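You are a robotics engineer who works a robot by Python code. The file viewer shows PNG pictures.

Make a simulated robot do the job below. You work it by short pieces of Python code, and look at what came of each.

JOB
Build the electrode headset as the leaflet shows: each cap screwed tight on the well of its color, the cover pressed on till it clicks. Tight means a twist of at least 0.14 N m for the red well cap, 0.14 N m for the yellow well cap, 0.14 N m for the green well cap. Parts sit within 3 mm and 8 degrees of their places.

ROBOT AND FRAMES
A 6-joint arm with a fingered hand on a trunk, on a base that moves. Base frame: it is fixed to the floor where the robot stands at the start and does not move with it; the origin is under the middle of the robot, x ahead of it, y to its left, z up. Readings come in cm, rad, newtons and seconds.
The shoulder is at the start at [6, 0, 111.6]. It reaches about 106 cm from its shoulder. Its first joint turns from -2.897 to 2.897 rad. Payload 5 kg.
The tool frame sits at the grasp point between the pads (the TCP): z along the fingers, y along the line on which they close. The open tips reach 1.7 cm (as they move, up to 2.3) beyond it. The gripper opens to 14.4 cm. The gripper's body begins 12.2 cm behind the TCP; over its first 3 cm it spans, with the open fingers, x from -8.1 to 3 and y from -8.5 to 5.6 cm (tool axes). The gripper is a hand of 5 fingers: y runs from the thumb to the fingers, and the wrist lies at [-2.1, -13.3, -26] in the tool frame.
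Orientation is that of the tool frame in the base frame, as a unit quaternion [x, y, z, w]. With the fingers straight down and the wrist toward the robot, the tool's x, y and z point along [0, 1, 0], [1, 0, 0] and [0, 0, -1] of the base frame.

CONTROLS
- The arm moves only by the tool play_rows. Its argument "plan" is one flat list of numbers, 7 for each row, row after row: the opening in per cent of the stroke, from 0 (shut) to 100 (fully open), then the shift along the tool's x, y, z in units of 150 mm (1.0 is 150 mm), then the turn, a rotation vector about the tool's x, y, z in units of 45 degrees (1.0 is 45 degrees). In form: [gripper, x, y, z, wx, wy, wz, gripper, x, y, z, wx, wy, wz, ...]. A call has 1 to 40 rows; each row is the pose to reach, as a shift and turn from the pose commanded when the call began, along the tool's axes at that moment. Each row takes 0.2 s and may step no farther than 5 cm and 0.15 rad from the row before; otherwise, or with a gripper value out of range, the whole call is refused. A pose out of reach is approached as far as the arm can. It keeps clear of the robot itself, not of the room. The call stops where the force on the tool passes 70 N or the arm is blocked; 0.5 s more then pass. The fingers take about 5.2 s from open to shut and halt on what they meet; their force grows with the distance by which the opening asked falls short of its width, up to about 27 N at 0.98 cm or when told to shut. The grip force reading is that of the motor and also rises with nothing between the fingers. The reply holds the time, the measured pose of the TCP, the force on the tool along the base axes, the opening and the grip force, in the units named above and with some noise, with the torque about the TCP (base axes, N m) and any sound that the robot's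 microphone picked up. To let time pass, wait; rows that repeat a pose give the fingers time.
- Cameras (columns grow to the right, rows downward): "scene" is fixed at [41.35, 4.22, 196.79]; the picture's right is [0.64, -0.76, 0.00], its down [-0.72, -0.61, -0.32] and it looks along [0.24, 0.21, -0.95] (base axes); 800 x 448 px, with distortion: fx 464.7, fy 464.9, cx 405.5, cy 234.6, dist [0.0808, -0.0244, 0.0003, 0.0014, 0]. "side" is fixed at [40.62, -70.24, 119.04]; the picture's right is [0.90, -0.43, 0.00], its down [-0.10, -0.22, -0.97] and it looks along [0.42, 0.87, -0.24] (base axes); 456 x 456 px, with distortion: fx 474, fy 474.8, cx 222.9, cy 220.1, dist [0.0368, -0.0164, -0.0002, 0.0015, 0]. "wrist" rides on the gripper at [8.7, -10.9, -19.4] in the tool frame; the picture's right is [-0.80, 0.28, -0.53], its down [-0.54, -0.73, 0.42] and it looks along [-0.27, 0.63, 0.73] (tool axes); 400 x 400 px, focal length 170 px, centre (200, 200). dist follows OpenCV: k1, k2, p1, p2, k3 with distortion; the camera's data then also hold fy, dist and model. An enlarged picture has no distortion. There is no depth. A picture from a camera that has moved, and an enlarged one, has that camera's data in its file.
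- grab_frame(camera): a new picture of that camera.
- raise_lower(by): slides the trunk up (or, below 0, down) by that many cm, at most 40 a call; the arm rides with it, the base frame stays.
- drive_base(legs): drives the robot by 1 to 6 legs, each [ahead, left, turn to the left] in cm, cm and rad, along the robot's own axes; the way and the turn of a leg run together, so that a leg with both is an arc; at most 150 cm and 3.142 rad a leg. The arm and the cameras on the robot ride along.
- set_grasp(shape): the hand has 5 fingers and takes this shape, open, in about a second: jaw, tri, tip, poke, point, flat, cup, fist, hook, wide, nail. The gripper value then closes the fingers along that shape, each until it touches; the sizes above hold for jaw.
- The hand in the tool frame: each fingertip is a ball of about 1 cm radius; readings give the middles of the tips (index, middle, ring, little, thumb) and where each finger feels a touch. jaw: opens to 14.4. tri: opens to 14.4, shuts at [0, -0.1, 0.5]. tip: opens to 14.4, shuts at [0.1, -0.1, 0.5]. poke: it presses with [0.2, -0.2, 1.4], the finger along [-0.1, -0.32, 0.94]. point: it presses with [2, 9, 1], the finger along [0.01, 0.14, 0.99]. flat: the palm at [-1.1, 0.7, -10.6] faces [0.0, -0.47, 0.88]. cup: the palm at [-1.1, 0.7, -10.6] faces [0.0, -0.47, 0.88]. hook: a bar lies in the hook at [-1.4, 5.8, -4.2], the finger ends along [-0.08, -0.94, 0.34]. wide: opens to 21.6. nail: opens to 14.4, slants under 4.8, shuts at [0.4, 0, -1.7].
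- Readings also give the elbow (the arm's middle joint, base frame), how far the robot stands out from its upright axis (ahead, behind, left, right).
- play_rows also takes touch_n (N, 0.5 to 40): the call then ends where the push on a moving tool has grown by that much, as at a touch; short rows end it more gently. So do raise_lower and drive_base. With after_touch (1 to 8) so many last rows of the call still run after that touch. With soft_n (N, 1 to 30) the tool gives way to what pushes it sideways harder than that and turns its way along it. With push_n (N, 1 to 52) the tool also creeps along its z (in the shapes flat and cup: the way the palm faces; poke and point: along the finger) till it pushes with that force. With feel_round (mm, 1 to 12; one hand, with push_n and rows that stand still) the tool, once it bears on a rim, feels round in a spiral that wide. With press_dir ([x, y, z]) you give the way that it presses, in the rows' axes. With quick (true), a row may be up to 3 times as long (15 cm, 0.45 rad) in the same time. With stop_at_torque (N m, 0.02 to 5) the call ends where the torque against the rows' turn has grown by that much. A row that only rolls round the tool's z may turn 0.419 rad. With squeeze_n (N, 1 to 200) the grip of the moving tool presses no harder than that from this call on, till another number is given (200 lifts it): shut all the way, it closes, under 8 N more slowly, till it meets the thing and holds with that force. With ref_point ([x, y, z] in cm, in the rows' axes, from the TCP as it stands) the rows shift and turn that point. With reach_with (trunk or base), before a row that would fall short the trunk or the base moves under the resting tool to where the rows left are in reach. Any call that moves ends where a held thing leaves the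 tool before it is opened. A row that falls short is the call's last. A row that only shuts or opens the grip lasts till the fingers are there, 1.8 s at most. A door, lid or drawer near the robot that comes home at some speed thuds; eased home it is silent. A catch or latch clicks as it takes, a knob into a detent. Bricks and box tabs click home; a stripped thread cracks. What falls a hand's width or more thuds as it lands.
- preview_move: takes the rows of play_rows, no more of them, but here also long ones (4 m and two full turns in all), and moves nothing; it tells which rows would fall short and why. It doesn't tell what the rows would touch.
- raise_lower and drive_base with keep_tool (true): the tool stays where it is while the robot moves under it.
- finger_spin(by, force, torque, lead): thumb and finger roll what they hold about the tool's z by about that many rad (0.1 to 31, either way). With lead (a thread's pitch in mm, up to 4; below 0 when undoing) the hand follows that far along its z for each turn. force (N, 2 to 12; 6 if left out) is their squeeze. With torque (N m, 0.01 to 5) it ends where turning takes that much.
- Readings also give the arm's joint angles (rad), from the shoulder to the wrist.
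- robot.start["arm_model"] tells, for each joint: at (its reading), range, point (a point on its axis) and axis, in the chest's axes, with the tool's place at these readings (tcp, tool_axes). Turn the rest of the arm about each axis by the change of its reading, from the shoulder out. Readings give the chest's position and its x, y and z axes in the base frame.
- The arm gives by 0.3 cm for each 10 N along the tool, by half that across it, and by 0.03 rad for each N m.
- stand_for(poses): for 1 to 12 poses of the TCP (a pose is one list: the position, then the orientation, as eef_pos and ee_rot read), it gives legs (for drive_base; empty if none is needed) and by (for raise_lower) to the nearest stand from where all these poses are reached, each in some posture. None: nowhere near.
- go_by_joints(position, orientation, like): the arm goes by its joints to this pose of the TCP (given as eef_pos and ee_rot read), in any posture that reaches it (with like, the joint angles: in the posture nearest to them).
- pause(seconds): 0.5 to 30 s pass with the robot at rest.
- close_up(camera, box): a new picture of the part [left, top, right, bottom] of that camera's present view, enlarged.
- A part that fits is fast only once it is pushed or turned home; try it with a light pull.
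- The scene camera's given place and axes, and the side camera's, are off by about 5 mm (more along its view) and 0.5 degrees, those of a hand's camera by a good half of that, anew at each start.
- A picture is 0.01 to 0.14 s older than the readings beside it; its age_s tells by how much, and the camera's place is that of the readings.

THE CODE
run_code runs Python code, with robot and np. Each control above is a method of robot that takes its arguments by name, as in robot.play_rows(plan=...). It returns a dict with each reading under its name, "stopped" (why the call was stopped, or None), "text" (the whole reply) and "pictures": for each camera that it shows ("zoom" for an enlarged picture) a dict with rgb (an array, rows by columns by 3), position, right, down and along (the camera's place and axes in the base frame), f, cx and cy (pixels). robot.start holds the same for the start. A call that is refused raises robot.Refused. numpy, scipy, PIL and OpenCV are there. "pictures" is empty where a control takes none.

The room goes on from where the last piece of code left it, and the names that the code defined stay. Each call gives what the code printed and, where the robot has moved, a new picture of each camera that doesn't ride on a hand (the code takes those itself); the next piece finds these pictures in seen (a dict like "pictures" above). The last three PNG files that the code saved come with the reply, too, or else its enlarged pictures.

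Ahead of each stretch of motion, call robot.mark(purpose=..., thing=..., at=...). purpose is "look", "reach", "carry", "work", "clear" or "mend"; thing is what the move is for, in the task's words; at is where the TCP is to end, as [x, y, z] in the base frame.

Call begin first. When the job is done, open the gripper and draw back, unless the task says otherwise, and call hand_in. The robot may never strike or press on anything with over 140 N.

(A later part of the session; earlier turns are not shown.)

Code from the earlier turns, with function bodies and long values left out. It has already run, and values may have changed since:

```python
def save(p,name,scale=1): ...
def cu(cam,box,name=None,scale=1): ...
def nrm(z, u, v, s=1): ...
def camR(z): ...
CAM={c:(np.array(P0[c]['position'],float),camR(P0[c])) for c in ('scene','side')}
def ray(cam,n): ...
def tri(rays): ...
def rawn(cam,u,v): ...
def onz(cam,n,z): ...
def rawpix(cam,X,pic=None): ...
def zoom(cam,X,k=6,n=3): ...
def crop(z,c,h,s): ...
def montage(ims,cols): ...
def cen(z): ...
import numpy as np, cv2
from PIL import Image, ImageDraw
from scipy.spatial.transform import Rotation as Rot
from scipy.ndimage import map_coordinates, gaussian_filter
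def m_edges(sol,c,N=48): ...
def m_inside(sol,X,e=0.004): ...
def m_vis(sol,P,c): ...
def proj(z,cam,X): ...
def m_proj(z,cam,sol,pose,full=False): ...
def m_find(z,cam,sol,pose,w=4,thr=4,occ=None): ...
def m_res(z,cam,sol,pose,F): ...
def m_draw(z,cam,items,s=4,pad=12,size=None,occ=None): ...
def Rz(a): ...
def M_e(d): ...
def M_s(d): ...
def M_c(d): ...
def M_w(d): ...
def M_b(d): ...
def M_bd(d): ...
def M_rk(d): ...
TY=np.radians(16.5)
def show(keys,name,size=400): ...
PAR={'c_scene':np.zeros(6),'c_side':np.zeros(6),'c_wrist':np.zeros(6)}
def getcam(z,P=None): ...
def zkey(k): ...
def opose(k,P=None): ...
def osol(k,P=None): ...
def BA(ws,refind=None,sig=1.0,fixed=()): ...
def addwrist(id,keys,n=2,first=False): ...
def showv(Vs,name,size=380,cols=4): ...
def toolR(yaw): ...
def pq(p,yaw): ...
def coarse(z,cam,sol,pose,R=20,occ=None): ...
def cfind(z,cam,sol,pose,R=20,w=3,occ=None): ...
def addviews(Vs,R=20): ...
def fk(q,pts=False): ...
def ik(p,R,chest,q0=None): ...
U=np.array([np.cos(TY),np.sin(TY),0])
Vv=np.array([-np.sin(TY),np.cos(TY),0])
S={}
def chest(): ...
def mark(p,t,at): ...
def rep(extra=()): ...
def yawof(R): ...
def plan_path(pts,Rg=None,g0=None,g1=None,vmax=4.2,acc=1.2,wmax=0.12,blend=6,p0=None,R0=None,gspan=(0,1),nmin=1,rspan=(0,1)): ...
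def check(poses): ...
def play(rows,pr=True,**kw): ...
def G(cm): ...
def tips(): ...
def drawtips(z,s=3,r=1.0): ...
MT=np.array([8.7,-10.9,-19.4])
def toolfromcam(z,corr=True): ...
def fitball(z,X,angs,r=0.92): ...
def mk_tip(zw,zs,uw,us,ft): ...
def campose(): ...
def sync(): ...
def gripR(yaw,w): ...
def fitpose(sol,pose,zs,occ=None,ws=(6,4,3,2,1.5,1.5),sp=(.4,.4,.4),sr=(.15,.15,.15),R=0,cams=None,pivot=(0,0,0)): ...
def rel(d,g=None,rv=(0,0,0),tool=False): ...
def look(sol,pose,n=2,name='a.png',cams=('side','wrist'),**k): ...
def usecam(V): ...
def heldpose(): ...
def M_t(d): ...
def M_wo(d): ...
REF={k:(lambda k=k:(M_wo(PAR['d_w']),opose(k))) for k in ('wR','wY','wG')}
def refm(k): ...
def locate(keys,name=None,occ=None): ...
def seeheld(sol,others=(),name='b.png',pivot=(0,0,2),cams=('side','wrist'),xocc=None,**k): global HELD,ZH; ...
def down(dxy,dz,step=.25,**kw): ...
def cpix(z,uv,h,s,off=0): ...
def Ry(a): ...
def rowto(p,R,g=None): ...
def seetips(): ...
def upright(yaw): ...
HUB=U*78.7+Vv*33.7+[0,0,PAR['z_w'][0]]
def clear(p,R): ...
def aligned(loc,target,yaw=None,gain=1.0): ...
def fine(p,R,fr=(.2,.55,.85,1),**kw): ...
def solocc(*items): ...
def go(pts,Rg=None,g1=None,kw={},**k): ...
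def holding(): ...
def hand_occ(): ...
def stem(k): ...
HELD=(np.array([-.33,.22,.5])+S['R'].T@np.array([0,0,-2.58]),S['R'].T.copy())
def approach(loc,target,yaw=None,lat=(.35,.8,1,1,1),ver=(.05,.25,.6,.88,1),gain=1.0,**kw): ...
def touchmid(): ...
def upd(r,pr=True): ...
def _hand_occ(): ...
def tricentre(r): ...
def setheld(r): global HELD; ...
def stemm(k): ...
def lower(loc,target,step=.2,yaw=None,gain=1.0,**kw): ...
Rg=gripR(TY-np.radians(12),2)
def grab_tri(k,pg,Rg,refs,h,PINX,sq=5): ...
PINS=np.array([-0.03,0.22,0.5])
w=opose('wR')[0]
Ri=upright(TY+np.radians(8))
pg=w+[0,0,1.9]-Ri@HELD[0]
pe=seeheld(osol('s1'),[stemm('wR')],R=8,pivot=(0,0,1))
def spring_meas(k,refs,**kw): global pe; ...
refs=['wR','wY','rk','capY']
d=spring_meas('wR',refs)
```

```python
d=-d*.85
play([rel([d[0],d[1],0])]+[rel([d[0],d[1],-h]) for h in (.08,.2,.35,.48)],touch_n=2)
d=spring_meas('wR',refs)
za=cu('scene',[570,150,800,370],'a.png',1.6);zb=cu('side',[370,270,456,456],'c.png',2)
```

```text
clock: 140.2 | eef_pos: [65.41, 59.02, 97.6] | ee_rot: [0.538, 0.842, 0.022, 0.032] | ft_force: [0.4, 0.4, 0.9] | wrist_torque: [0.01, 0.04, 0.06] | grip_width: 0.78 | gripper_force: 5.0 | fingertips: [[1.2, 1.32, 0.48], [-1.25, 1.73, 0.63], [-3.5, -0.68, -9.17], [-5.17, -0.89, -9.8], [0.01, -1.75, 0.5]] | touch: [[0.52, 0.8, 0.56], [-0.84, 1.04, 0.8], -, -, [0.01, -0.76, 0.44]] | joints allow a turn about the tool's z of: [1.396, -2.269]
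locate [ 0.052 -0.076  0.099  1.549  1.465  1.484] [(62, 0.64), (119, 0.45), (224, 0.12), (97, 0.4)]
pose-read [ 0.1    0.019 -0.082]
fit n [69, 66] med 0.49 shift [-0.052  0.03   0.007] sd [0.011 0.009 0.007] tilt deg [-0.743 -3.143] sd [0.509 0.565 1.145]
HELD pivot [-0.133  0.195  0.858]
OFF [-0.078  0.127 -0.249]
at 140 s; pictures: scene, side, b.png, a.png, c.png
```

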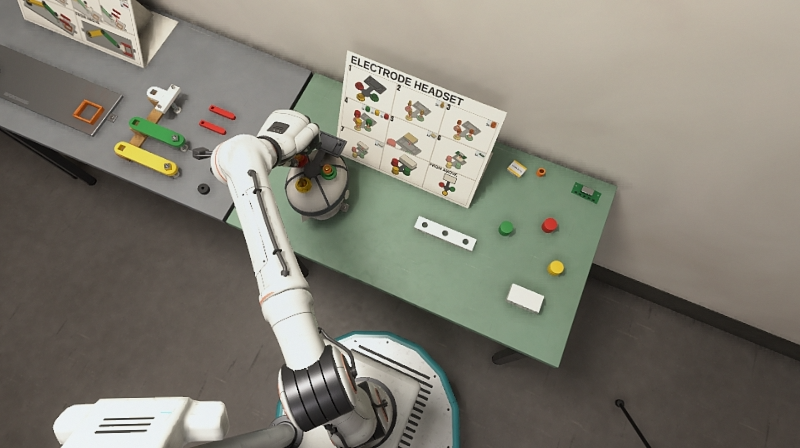

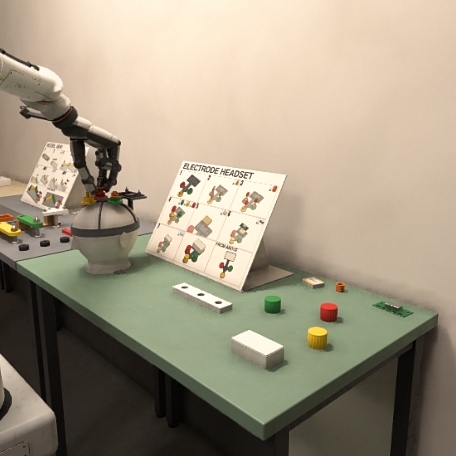

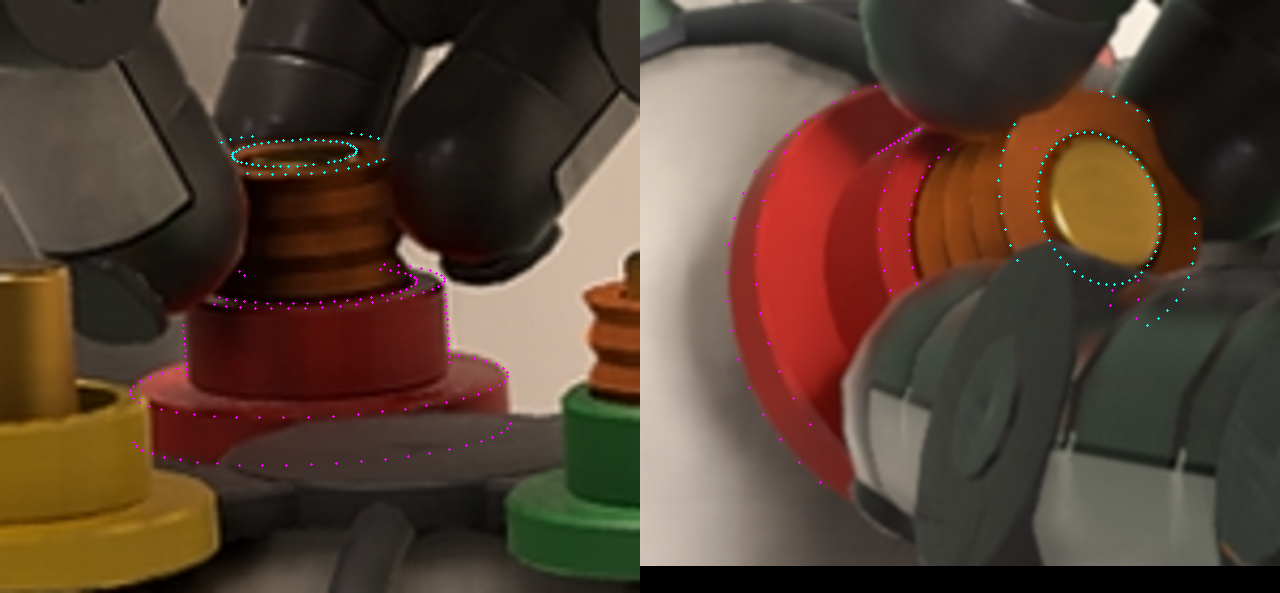

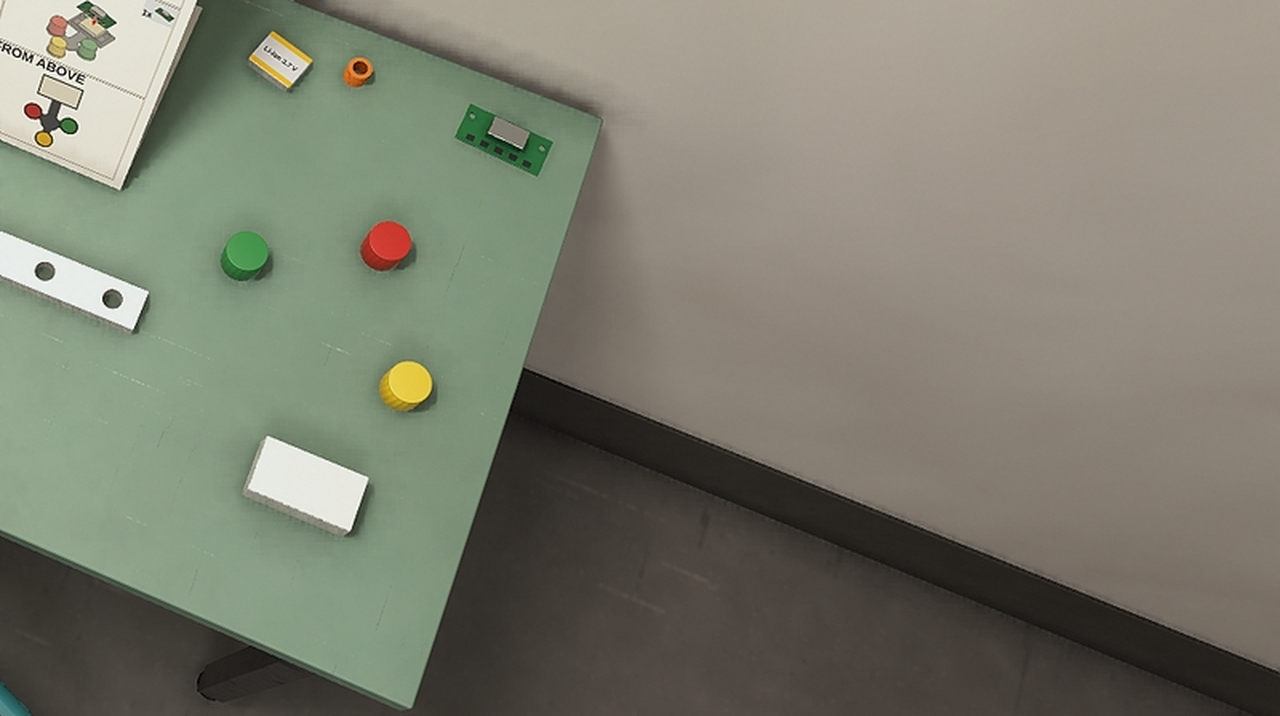

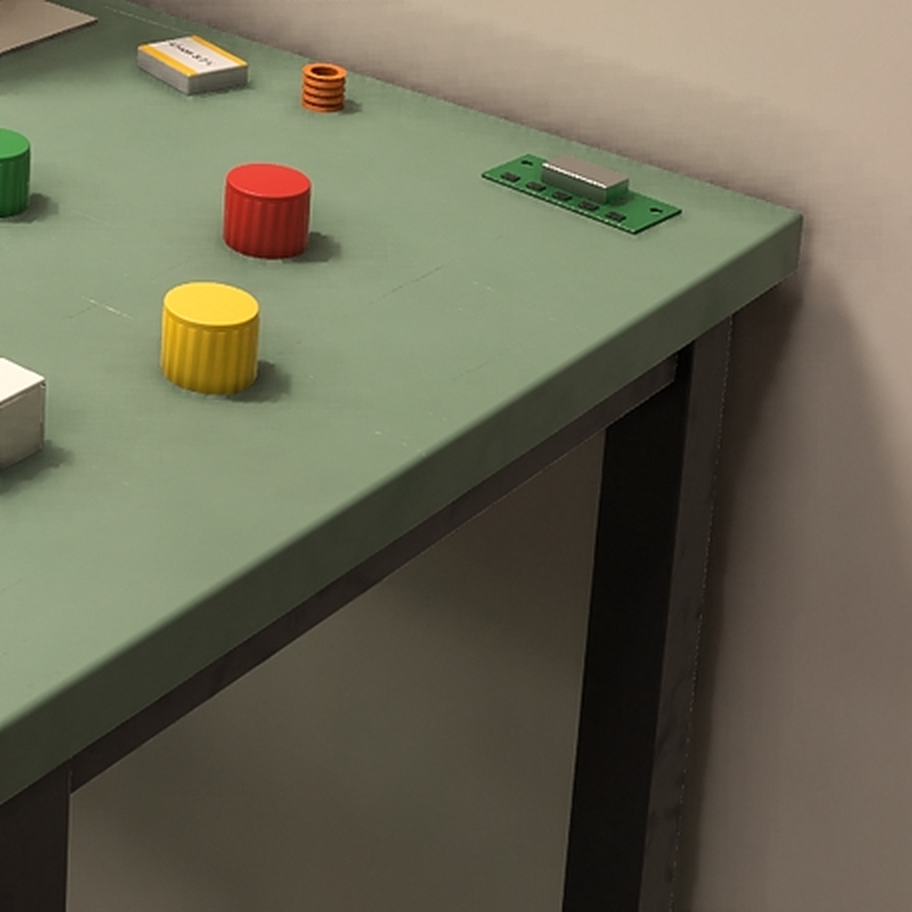

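```python
mark('clear','spring',S['p']+[0,0,5])
play([rel([0,0,0],G(2.8))]);locate(refs)
for uv in [(512,411),(800,530),(1240,712)]:
    X=onz('scene',nrm(za,*uv,1.6),0);print('skirting',X@U,X@Vv)
X=onz('scene',nrm(za,602,119,1.6),75.99);print('corner',X@U,X@Vv)
zk=zoom('side',S['p']+[2,0,5],k=5,n=1);cam=getcam(zk)
im=Image.fromarray(zk['rgb']).resize((1368,1368),Image.BICUBIC);dr=ImageDraw.Draw(im)
for y in range(-6,11,2):
    a=proj(zk,cam,S['p']+np.array([[-1.3,y,2],[-1.3,y,-14]])@S['R'].T)*3+1;dr.line([tuple(a[0]),tuple(a[1])],fill=(0,255,255));dr.text(tuple(a[0]),str(y),fill=(0,0,255))
for zz_ in range(-14,3,2):
    a=proj(zk,cam,S['p']+np.array([[-1.3,-6,zz_],[-1.3,10,zz_]])@S['R'].T)*3+1;dr.line([tuple(a[0]),tuple(a[1])],fill=(0,255,255));dr.text(tuple(a[1]),str(zz_),fill=(0,0,255))
im.save('a.png')
for k in ('s3','bt','bd'): print(k,opose(k)[0]@U,opose(k)[0]@Vv)
```

```text
clock: 141.9 | eef_pos: [65.42, 59.0, 97.55] | ee_rot: [0.538, 0.842, 0.022, 0.032] | ft_force: [-0.1, 0.4, -0.1] | mean force: [0.05, 0.09, 0.4] | wrist_torque: [-0.02, 0.0, 0.01] | grip_width: 2.87 | gripper_force: 0.1 | fingertips: [[1.16, 2.39, 0.61], [-1.34, 2.43, 0.51], [-3.52, -1.0, -7.93], [-5.17, -1.05, -8.99], [-0.1, -2.51, 0.4]] | joints allow a turn about the tool's z of: [1.396, -2.269]
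locate [ 0.071 -0.059  0.104  1.662  1.437  1.585] [(103, 0.56), (95, 0.4), (224, 0.11), (97, 0.41)]
pose-read [ 0.105 -0.005 -0.081]
skirting 116.38495130962731 -60.53755489340498
skirting 116.06387750555304 -98.90017131269737
skirting 115.57932223642244 -153.95749225433318
corner 115.46865371125764 -39.96975240299611
s3 110.7370528256631 -19.156133152065838
bt 109.15586083544125 -12.62310315640886
bd 110.04258006630288 -32.77450981098453
at 142 s; pictures: scene, side, a.png
```

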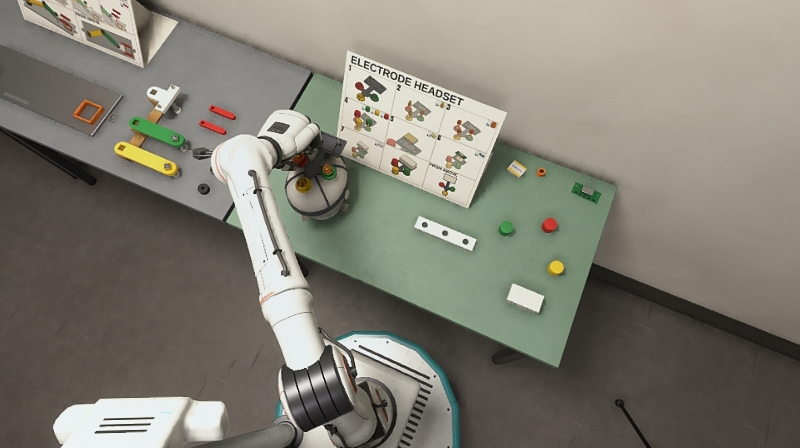

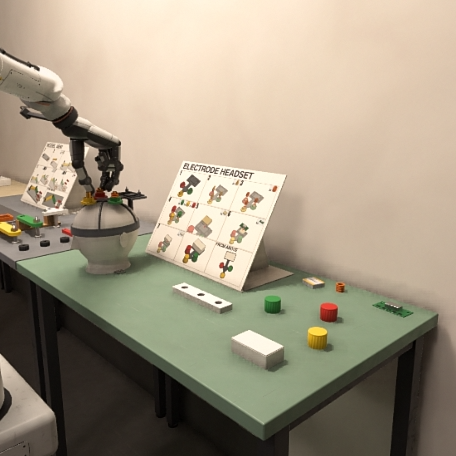

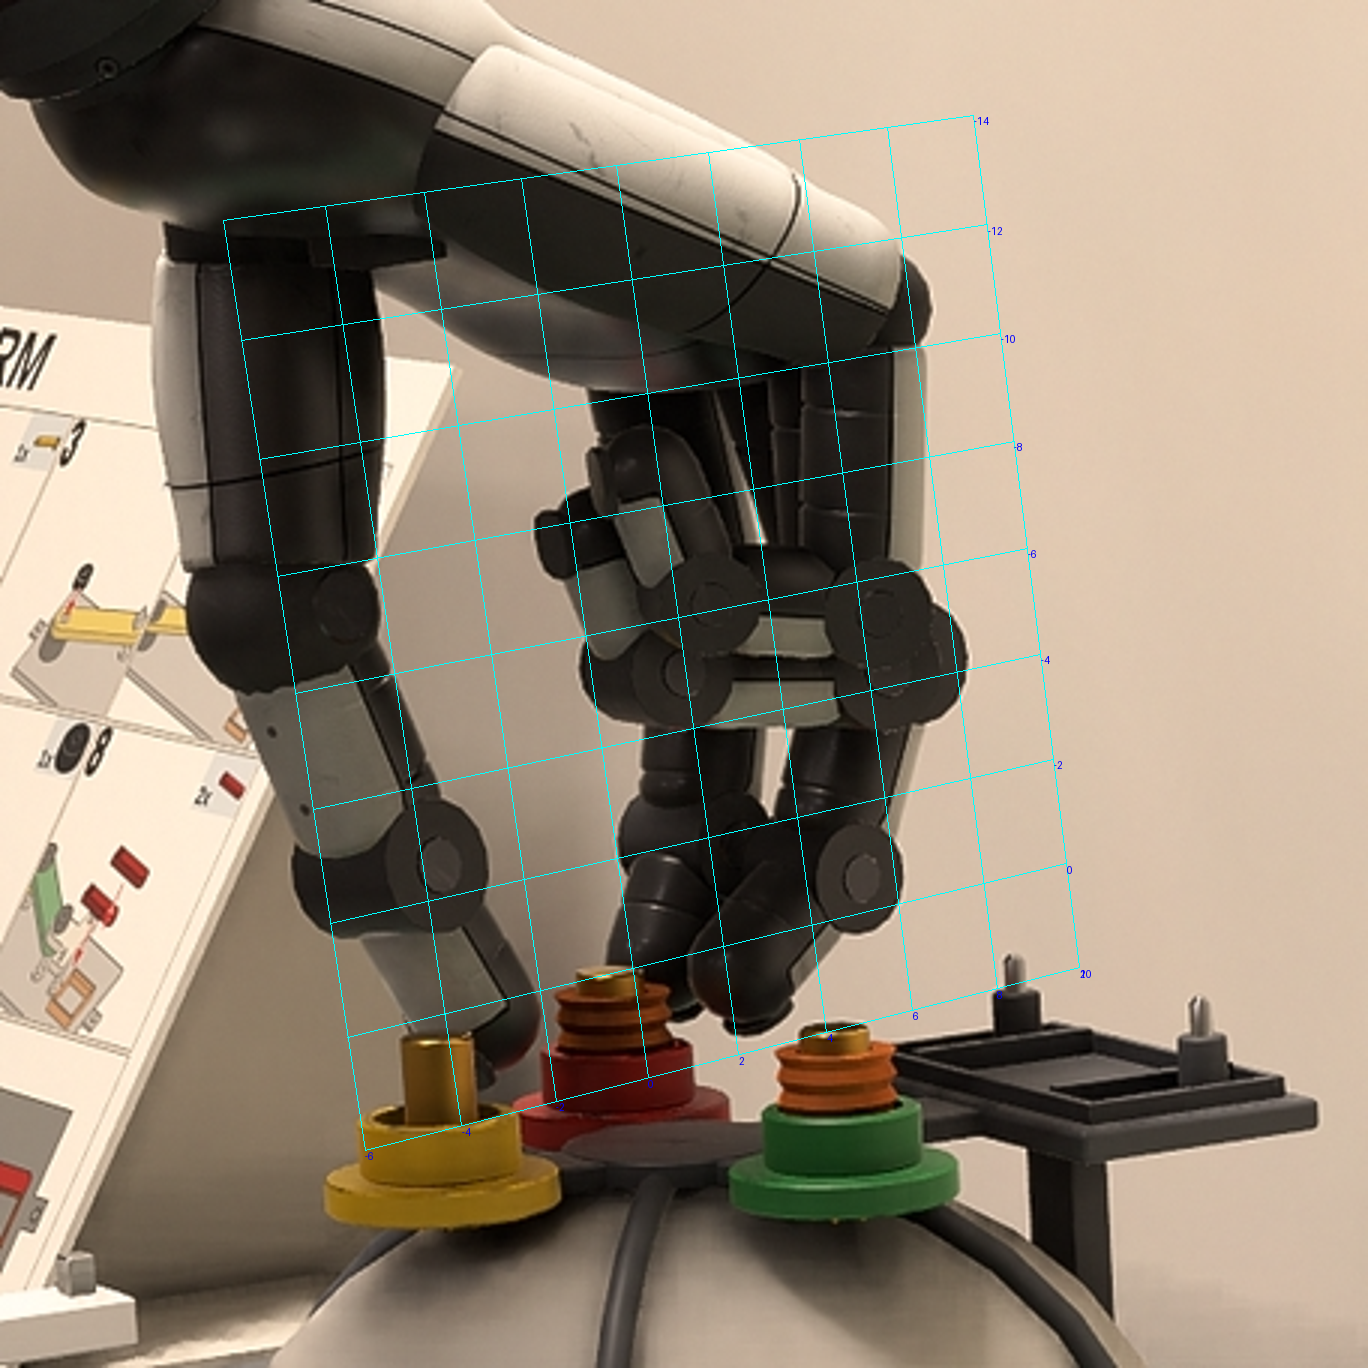

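```python
cp=S['p']+S['R']@MT
def boxdraw(z,s=2):
    im=Image.fromarray(z['rgb']).resize((z['rgb'].shape[1]*s,z['rgb'].shape[0]*s),Image.BICUBIC);dr=ImageDraw.Draw(im);cp=S['p']+S['R']@MT
    for i,col in enumerate([(255,0,0),(0,255,0),(0,0,255)]):
        a=proj(z,getcam(z),cp+np.outer(np.arange(-4,5),S['R'][:,i]))*s
        dr.line([tuple(a[0]),tuple(a[-1])],fill=col)
        for j,q in enumerate(a): r=4 if j==8 else 2;dr.ellipse([q[0]-r,q[1]-r,q[0]+r,q[1]+r],fill=col)
    return im.crop((im.width//2-350,im.height//2-350,im.width//2+350,im.height//2+350))
montage([boxdraw(zoom(c,cp,n=1)) for c in ('scene','side')],2).save('c.png')
Rg=gripR(TY-np.radians(15),2);pg=opose('s3')[0]+[0,0,1.5]-Rg@PINS
mark('reach','spring',pg)
go([S['p']+[0,0,5.5],S['p']-24*Vv+[0,0,4],U*88-21*Vv+[0,0,92],pg-3.5*U+[0,0,3]],Rg,blend=9,rspan=(.1,.8))
locate(['s3','bt','capR']);print(S['p']-pg)
save(robot.grab_frame(camera='wrist')['pictures']['wrist'],'a.png',2)
```

```text
rows 24 err 0.0 qmin [-0.81  -0.299  1.323 -0.849  0.63  -0.448] qmax [ 0.391  0.578  1.947 -0.024  1.198  0.552] step 0.1
clock: 147.9 | eef_pos: [108.0, 12.36, 80.98] | ee_rot: [0.695, 0.718, 0.017, 0.014] | ft_force: [0.5, -0.2, 0.0] | wrist_torque: [-0.02, 0.01, 0.04] | grip_width: 2.87 | gripper_force: 0.1 | fingertips: [[1.16, 2.39, 0.61], [-1.34, 2.43, 0.51], [-3.52, -1.0, -7.93], [-5.22, -1.24, -8.85], [-0.1, -2.51, 0.4]] | joints allow a turn about the tool's z of: [1.396, -1.222]
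locate [-0.013 -0.042 -0.004 -1.482  0.881  2.462] [(66, 0.37), (118, 0.39), (95, 0.53)]
pose-read [ 0.023 -0.022 -0.092]
[-3.352 -0.769  2.907]
at 148 s; pictures: scene, side, c.png, a.png
```

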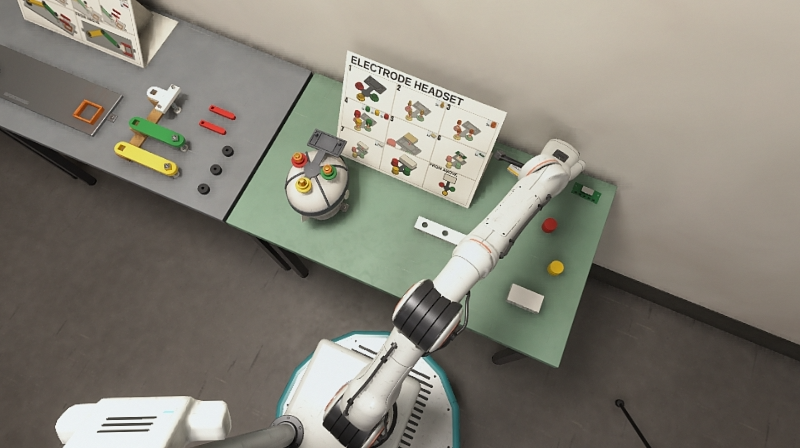

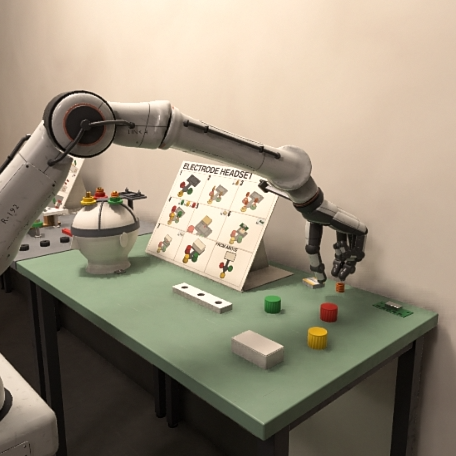

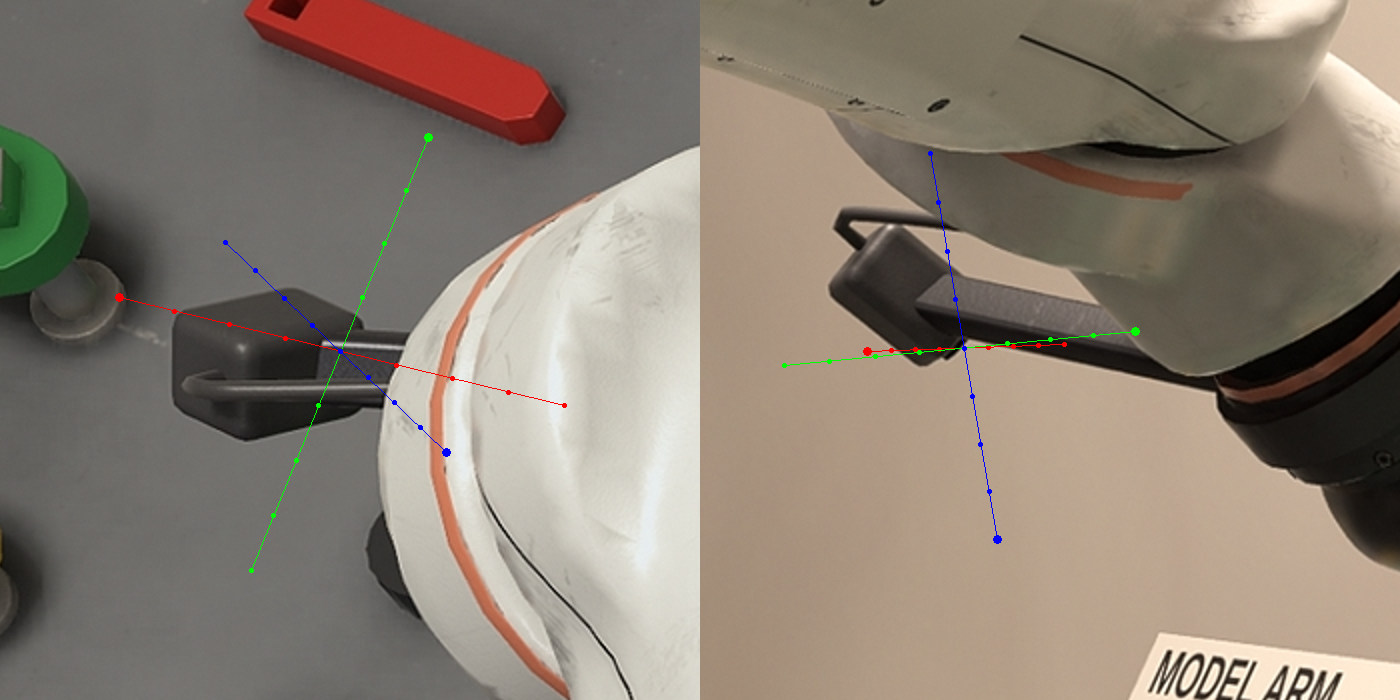

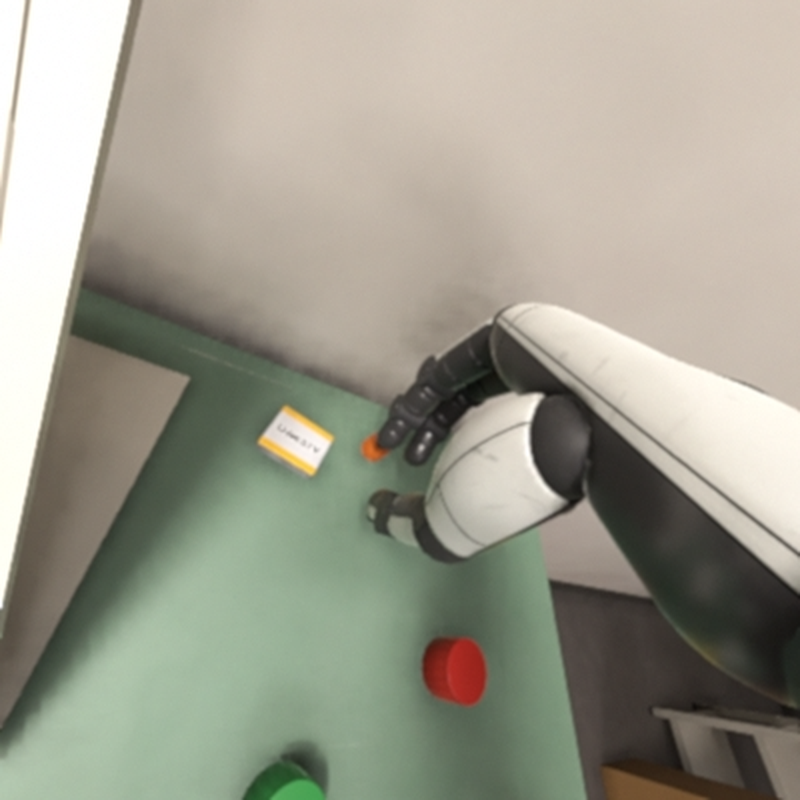

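```python
zq=cu('wrist',[268,262,335,329],'a.png',2.5);zq['cam']='wrist';zq['id']=S['id']
zr=cu('scene',[585,250,718,325],'b.png',1.5);zr['cam']='scene'
def prof(z,vs,zc,us):
    I=z['rgb'].astype(float).mean(2);out=[]
    for u in us:
        uv=proj(z,getcam(z),np.array([U*u+Vv*v+[0,0,zc] for v in vs]));out.append(map_coordinates(I,[uv[:,1],uv[:,0]],order=1).mean())
    return np.array(out)
us=np.arange(114,124,.2)
print(np.c_[us,prof(zq,np.linspace(-165,-200,30),0,us),prof(zr,np.linspace(-70,-100,30),0,us)].round(1))
c=getcam(zq)[0];print(c@U,c@Vv,c[2],CAM['scene'][0]@U,CAM['scene'][0][2]);print(proj(zq,getcam(zq),np.array([U*116+Vv*v for v in (-165,-200)])))
print(np.degrees(PAR['o_rk'][2]),np.degrees(PAR['o_tray'][2]))
```

```text
[[114.   47.7  54. ]
 [114.2  46.6  53.2]
 [114.4  45.4  52.2]
 [114.6  44.6  51.3]
 [114.8  44.   50.5]
 [115.   41.5  49.5]
 [115.2  37.4  48.5]
 [115.4  37.8  47.6]
 [115.6  40.3  45.2]
 [115.8  42.1  43.4]
 [116.   43.2  31.8]
 [116.2  43.2  27. ]
 [116.4  43.3  29.4]
 [116.6  43.6  30.6]
 [116.8  43.6  31.5]
 [117.   43.5  32.2]
 [117.2  44.2  32.8]
 [117.4  45.   34. ]
 [117.6  44.7  35.1]
 [117.8  44.2  35.1]
 [118.   44.4  35.2]
 [118.2  45.1  35.3]
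 [118.4  42.4  35.2]
 [118.6  42.6  35.5]
 [118.8  72.7  35.4]
 [119.  108.   35.6]
 [119.2 115.5  35.8]
 [119.4 118.   35.6]
 [119.6 122.   35.6]
 [119.8 123.7  35.5]
 [120.  124.3  35.6]
 [120.2 124.5  35.7]
 [120.4 124.7  35.8]
 [120.6 125.   35.9]
 [120.8 125.6  35.9]
 [121.  125.9  36.1]
 [121.2 126.2  36.1]
 [121.4 126.5  36.3]
 [121.6 126.3  36.3]
 [121.8 126.5  36.1]
 [122.  126.6  46.8]
 [122.2 126.5  44.4]
 [122.4 126.4  38.4]
 [122.6 126.4  70.6]
 [122.8 126.2  95.1]
 [123.  126.3 110.6]
 [123.2 126.6 116.5]
 [123.4 126.7 119. ]
 [123.6 126.7 119.7]
 [123.8 127.1 120. ]]
98.07619829156201 -7.168487887158537 99.6474801425732 40.93892695518454 197.5858658989875
[[124.444 200.214]
 [256.035 221.211]]
16.331002479013062 16.325494457558303
at 148 s; pictures: a.png, b.png
```

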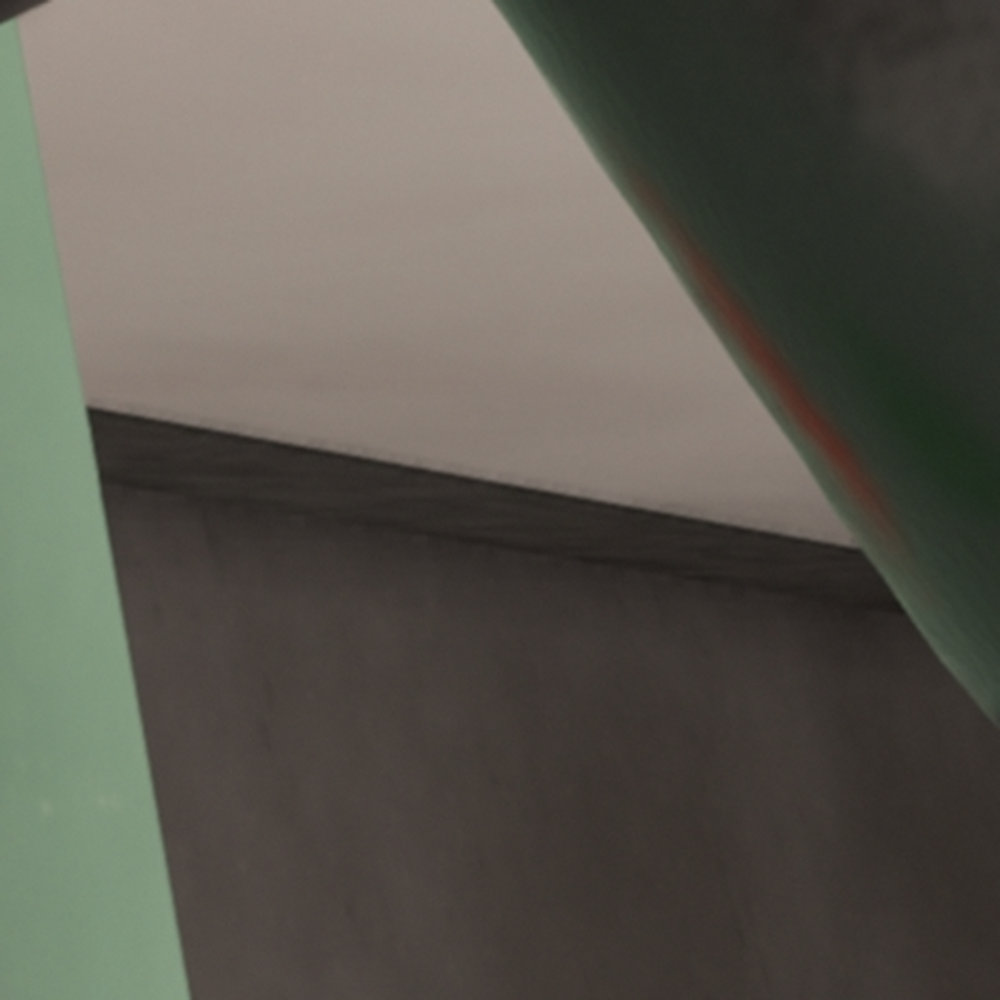

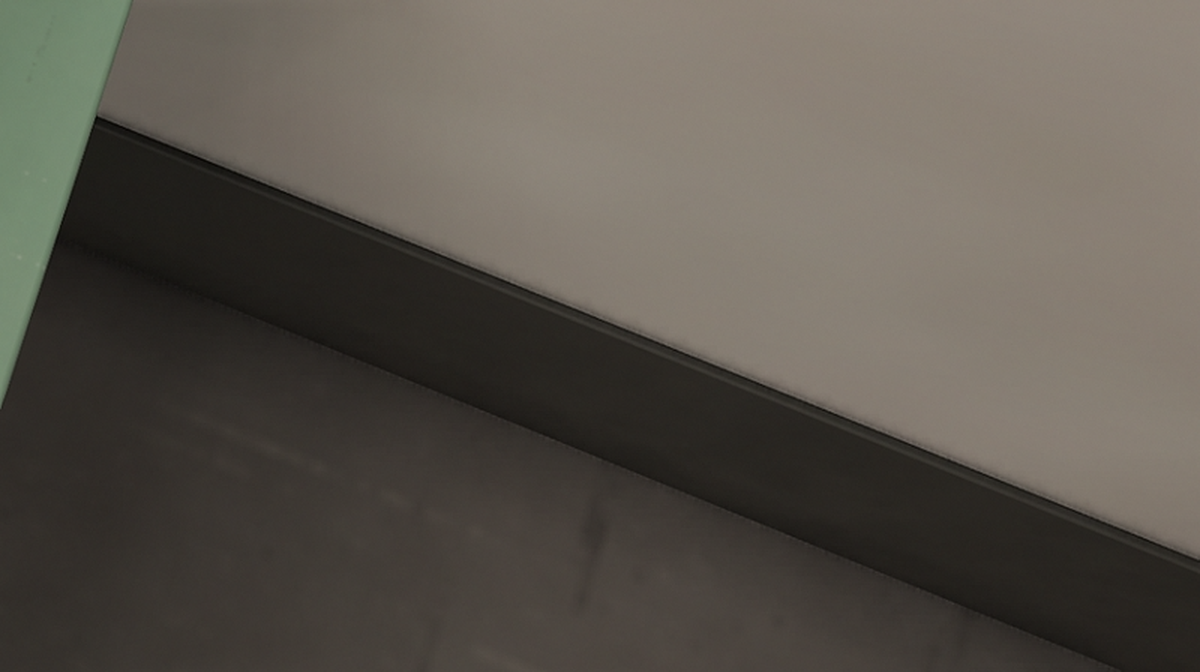

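```python
Rg=toolR(TY-np.radians(22))@Ry(np.radians(6))@Rot.from_rotvec([-np.radians(2.6),0,0]).as_matrix()
PX=np.array([-0.08,0.68,0.5]);pg=opose('s3')[0]+[0,0,1.52]-Rg@PX
def uvz(X): X=np.atleast_2d(X);return np.c_[X@U,X@Vv,X[:,2]]
CAMB=MT+np.array([[2.3,.6,-1],[2.3,-2,-1.5],[0,.8,0],[1,0,.6]])
print(uvz(pg+np.array([[-.2,7.4,-4.6],[2.6,5,-4.5],[3.4,5,-9]])@Rg.T),uvz(pg+CAMB@Rg.T))
go([pg+[0,0,2.2]],Rg,kw=dict(touch_n=3),vmax=1.2,acc=.5)
locate(['s3','bt','capR']);print(S['p']-pg)
save(zoom('side',S['p']+[2,0,4],k=5,n=1),'a.png',2);save(robot.grab_frame(camera='wrist')['pictures']['wrist'],'b.png',2)
```

```text
[[116.491 -22.218  82.868]
 [115.323 -18.72   82.953]
 [115.256 -18.341  87.508]] [[103.018  -6.45   98.938]
 [100.574  -5.506  99.317]
 [102.427  -8.567  97.713]
 [102.109  -7.294  97.185]]
clock: 149.8 | eef_pos: [111.1, 13.12, 80.5] | ee_rot: [0.739, 0.671, 0.056, -0.016] | ft_force: [0.7, -0.5, 0.2] | wrist_torque: [0.03, -0.02, -0.01] | grip_width: 2.87 | gripper_force: 0.0 | fingertips: [[1.16, 2.39, 0.61], [-1.34, 2.43, 0.51], [-3.52, -1.0, -7.93], [-5.22, -1.24, -8.85], [-0.1, -2.51, 0.4]] | joints allow a turn about the tool's z of: [1.222, -1.047]
locate [-0.002  0.107  0.092 -3.136  1.481  1.658] [(101, 0.23), (141, 0.46), (95, 0.52)]
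pose-read [-0.081 -0.012 -0.255]
[ 0.098 -0.073  2.259]
at 150 s; pictures: scene, side, a.png, b.png
```

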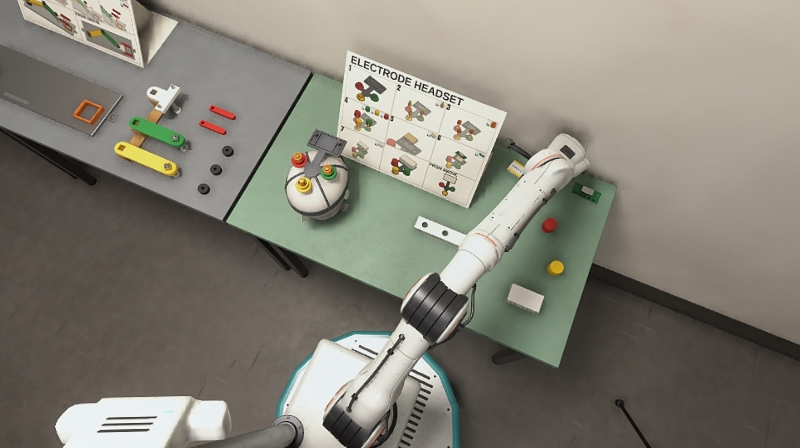

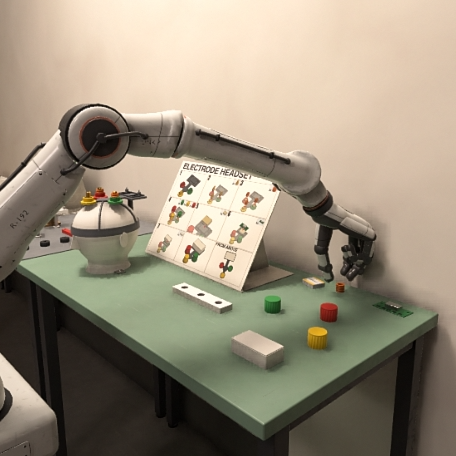

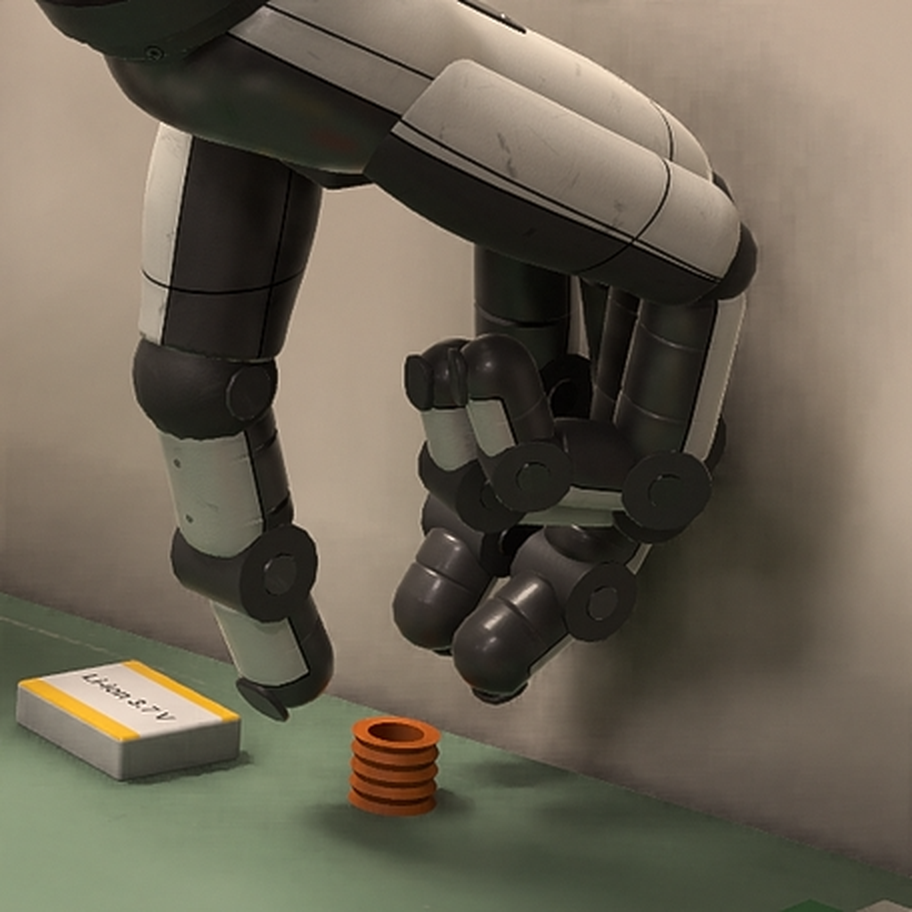

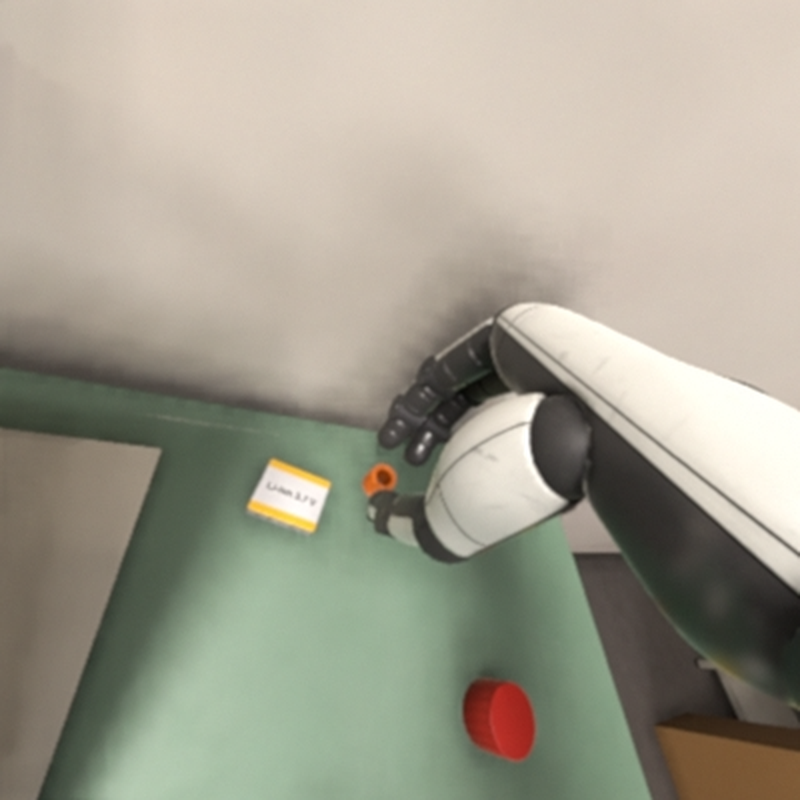

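```python
PX=np.array([-0.08,0.56,0.5]);pg=opose('s3')[0]+[0,0,1.48]-Rg@PX
grab_tri('s3',pg,Rg,['s3','bt','capR'],1.48,PX)
setheld(1.0)
locate(['bt','capR']);pe=seeheld(osol('s1'),pivot=(0,0,1),name='c.png')
w=opose('wY')[0];Ri=upright(TY+np.radians(5));pg=w+[0,0,1.9]-Ri@HELD[0]
mark('carry','spring',pg-[0,0,2.3])
pts=[S['p']+[0,0,5]-1*U,U*88-19*Vv+[0,0,94],pg-20*Vv+5*U+[0,0,3.5],pg+[0,0,3.5],pg]
rows,poses=plan_path(pts,Ri,blend=8,rspan=(.03,.85));check(poses)
print(np.array([uvz(p+CAMB[0]@R.T)[0] for p,R in poses[:12]]))
```

```text
clock: 151.1 | eef_pos: [111.0, 13.36, 78.07] | ee_rot: [0.739, 0.671, 0.056, -0.016] | ft_force: [-0.5, 0.0, 0.4] | wrist_torque: [-0.02, 0.0, 0.02] | grip_width: 2.87 | gripper_force: 0.1 | fingertips: [[1.16, 2.39, 0.61], [-1.34, 2.43, 0.51], [-3.52, -1.0, -7.93], [-5.22, -1.24, -8.85], [-0.1, -2.51, 0.4]] | joints allow a turn about the tool's z of: [1.222, -1.047]
locate [ 0.109 -0.072  0.122 -1.074  2.791  0.25 ] [(118, 0.21), (143, 0.34), (95, 0.62)]
pose-read [ 0.031 -0.1   -0.028]
[-0.178  0.572  0.584] [1.682 1.519]
clock: 152.6 | eef_pos: [110.99, 13.36, 78.08] | ee_rot: [0.739, 0.671, 0.056, -0.016] | ft_force: [0.1, 0.1, -0.1] | mean force: [0.13, 0.0, 0.29] | wrist_torque: [0.0, 0.02, -0.01] | grip_width: 1.19 | gripper_force: 5.2 | fingertips: [[1.31, 1.43, 0.54], [-1.35, 1.62, 0.56], [-3.54, -0.87, -8.61], [-5.1, -1.08, -9.51], [0.05, -1.69, 0.46]] | touch: [[0.61, 0.95, 0.59], [-0.75, 0.93, 0.49], -, -, [-0.01, -0.77, 0.51]] | joints allow a turn about the tool's z of: [1.222, -1.047]
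cam-read [-0.103  0.066 -0.058] [ 2.893  0.128 -0.875]
centre [-0.083  0.267  0.52 ] 1.5397817490170524
locate [ 0.109 -0.051  0.104 -0.536  3.424  1.43 ] [(143, 0.33), (95, 0.46)]
pose-read [ 0.091 -0.144  0.009]
fit n [80, 74] med 0.2 shift [-0.049  0.061 -0.002] sd [0.008 0.006 0.005] tilt deg [ 0.814 -0.942] sd [0.336 0.475 2.292]
HELD pivot [-0.084  0.185  1.061]
rows 24 err 0.0 qmin [-0.799 -0.33   1.245 -0.781  0.606 -0.562] qmax [0.423 0.665 1.925 0.124 1.145 0.631] step 0.11
[[102.887  -6.326  99.724]
 [102.458  -6.337 101.643]
 [100.279  -6.491 104.05 ]
 [ 96.586  -6.709 106.307]
 [ 92.672  -6.94  108.199]
 [ 88.734  -7.182 110.035]
 [ 84.81   -7.339 111.881]
 [ 81.101  -6.504 113.766]
 [ 78.14   -4.261 115.475]
 [ 76.255  -1.043 116.775]
 [ 74.916   2.46  117.839]
 [ 73.595   5.959 118.897]]
at 153 s; pictures: scene, side, c.png
```

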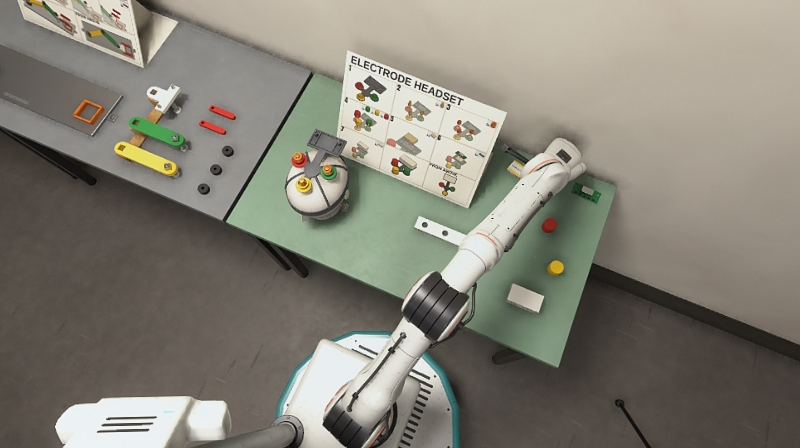

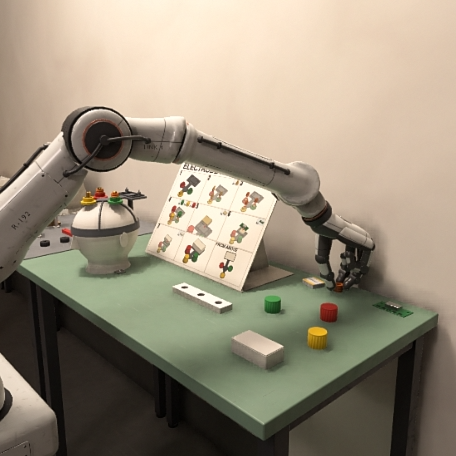

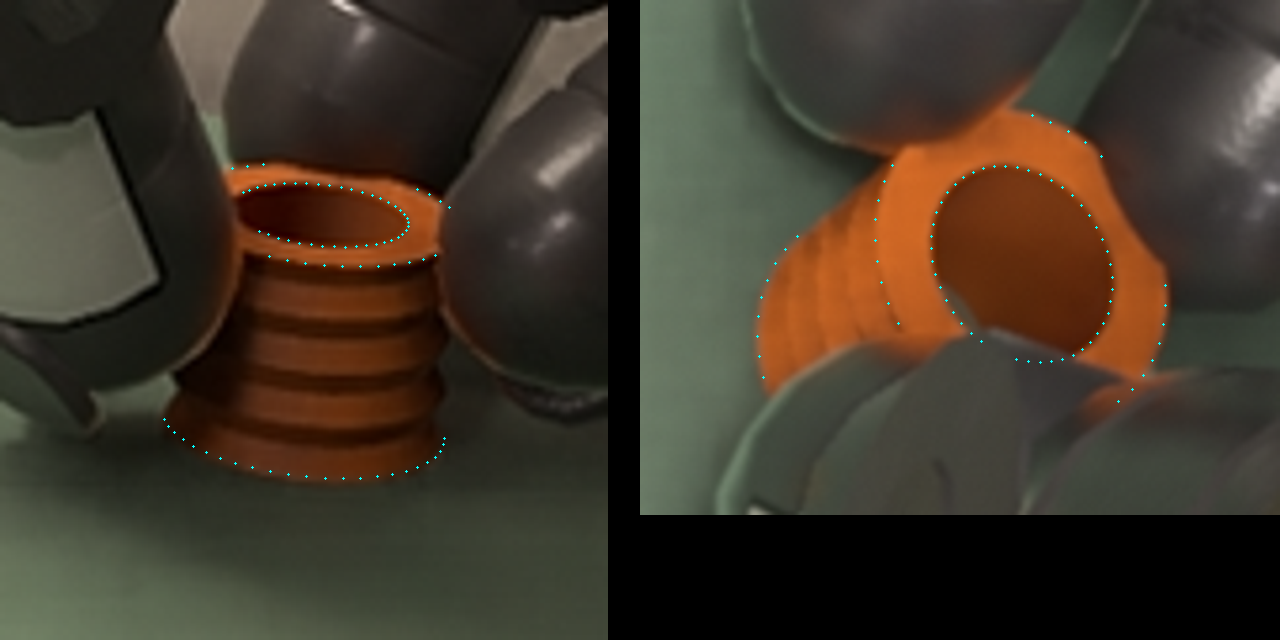

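```python
go(pts,Ri,blend=8,rspan=(.03,.85))
def M_ws(d): return M_wo(d)+[('cyl',0,1.05,-.6,1.05,0,0,''),('cyl',0,.62,-.6,1.4,0,0,'')]
for k in ('wR','wG'): REF[k]=(lambda k=k:(M_ws(PAR['d_w']),opose(k)))
refs=['wR','wY','rk','capY']
locate(refs,'a.png')
pe=seeheld(osol('s1'),[stemm('wY')],R=8,pivot=(0,0,1));print(pe[0]-w)
```

```text
rows 24 err 0.0 qmin [-0.799 -0.33   1.245 -0.781  0.606 -0.562] qmax [0.423 0.665 1.925 0.124 1.145 0.631] step 0.11
clock: 158.3 | eef_pos: [61.32, 53.37, 100.11] | ee_rot: [0.561, 0.826, 0.052, -0.019] | ft_force: [-0.5, 0.4, 0.4] | wrist_torque: [-0.02, 0.0, -0.03] | grip_width: 1.18 | gripper_force: 4.6 | fingertips: [[1.31, 1.43, 0.54], [-1.17, 1.64, 0.58], [-3.63, -0.69, -9.07], [-5.22, -0.82, -9.79], [0.05, -1.69, 0.46]] | touch: [[0.56, 0.99, 0.65], [-0.77, 0.88, 0.53], -, -, [-0.12, -0.72, 0.49]] | joints allow a turn about the tool's z of: [1.571, -2.443]
locate [-0.062  0.058  0.045  1.527 -1.032  0.886] [(141, 0.3), (100, 0.43), (224, 0.14), (97, 0.33)]
pose-read [ 0.072 -0.021 -0.038]
fit n [80, 70] med 0.19 shift [ 0.057 -0.017 -0.083] sd [0.008 0.006 0.005] tilt deg [-1.512  0.118] sd [0.36  0.458 2.292]
HELD pivot [-0.127  0.226  1.143]
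[-0.039 -0.111  2.01 ]
at 158 s; pictures: scene, side, a.png, b.png
```

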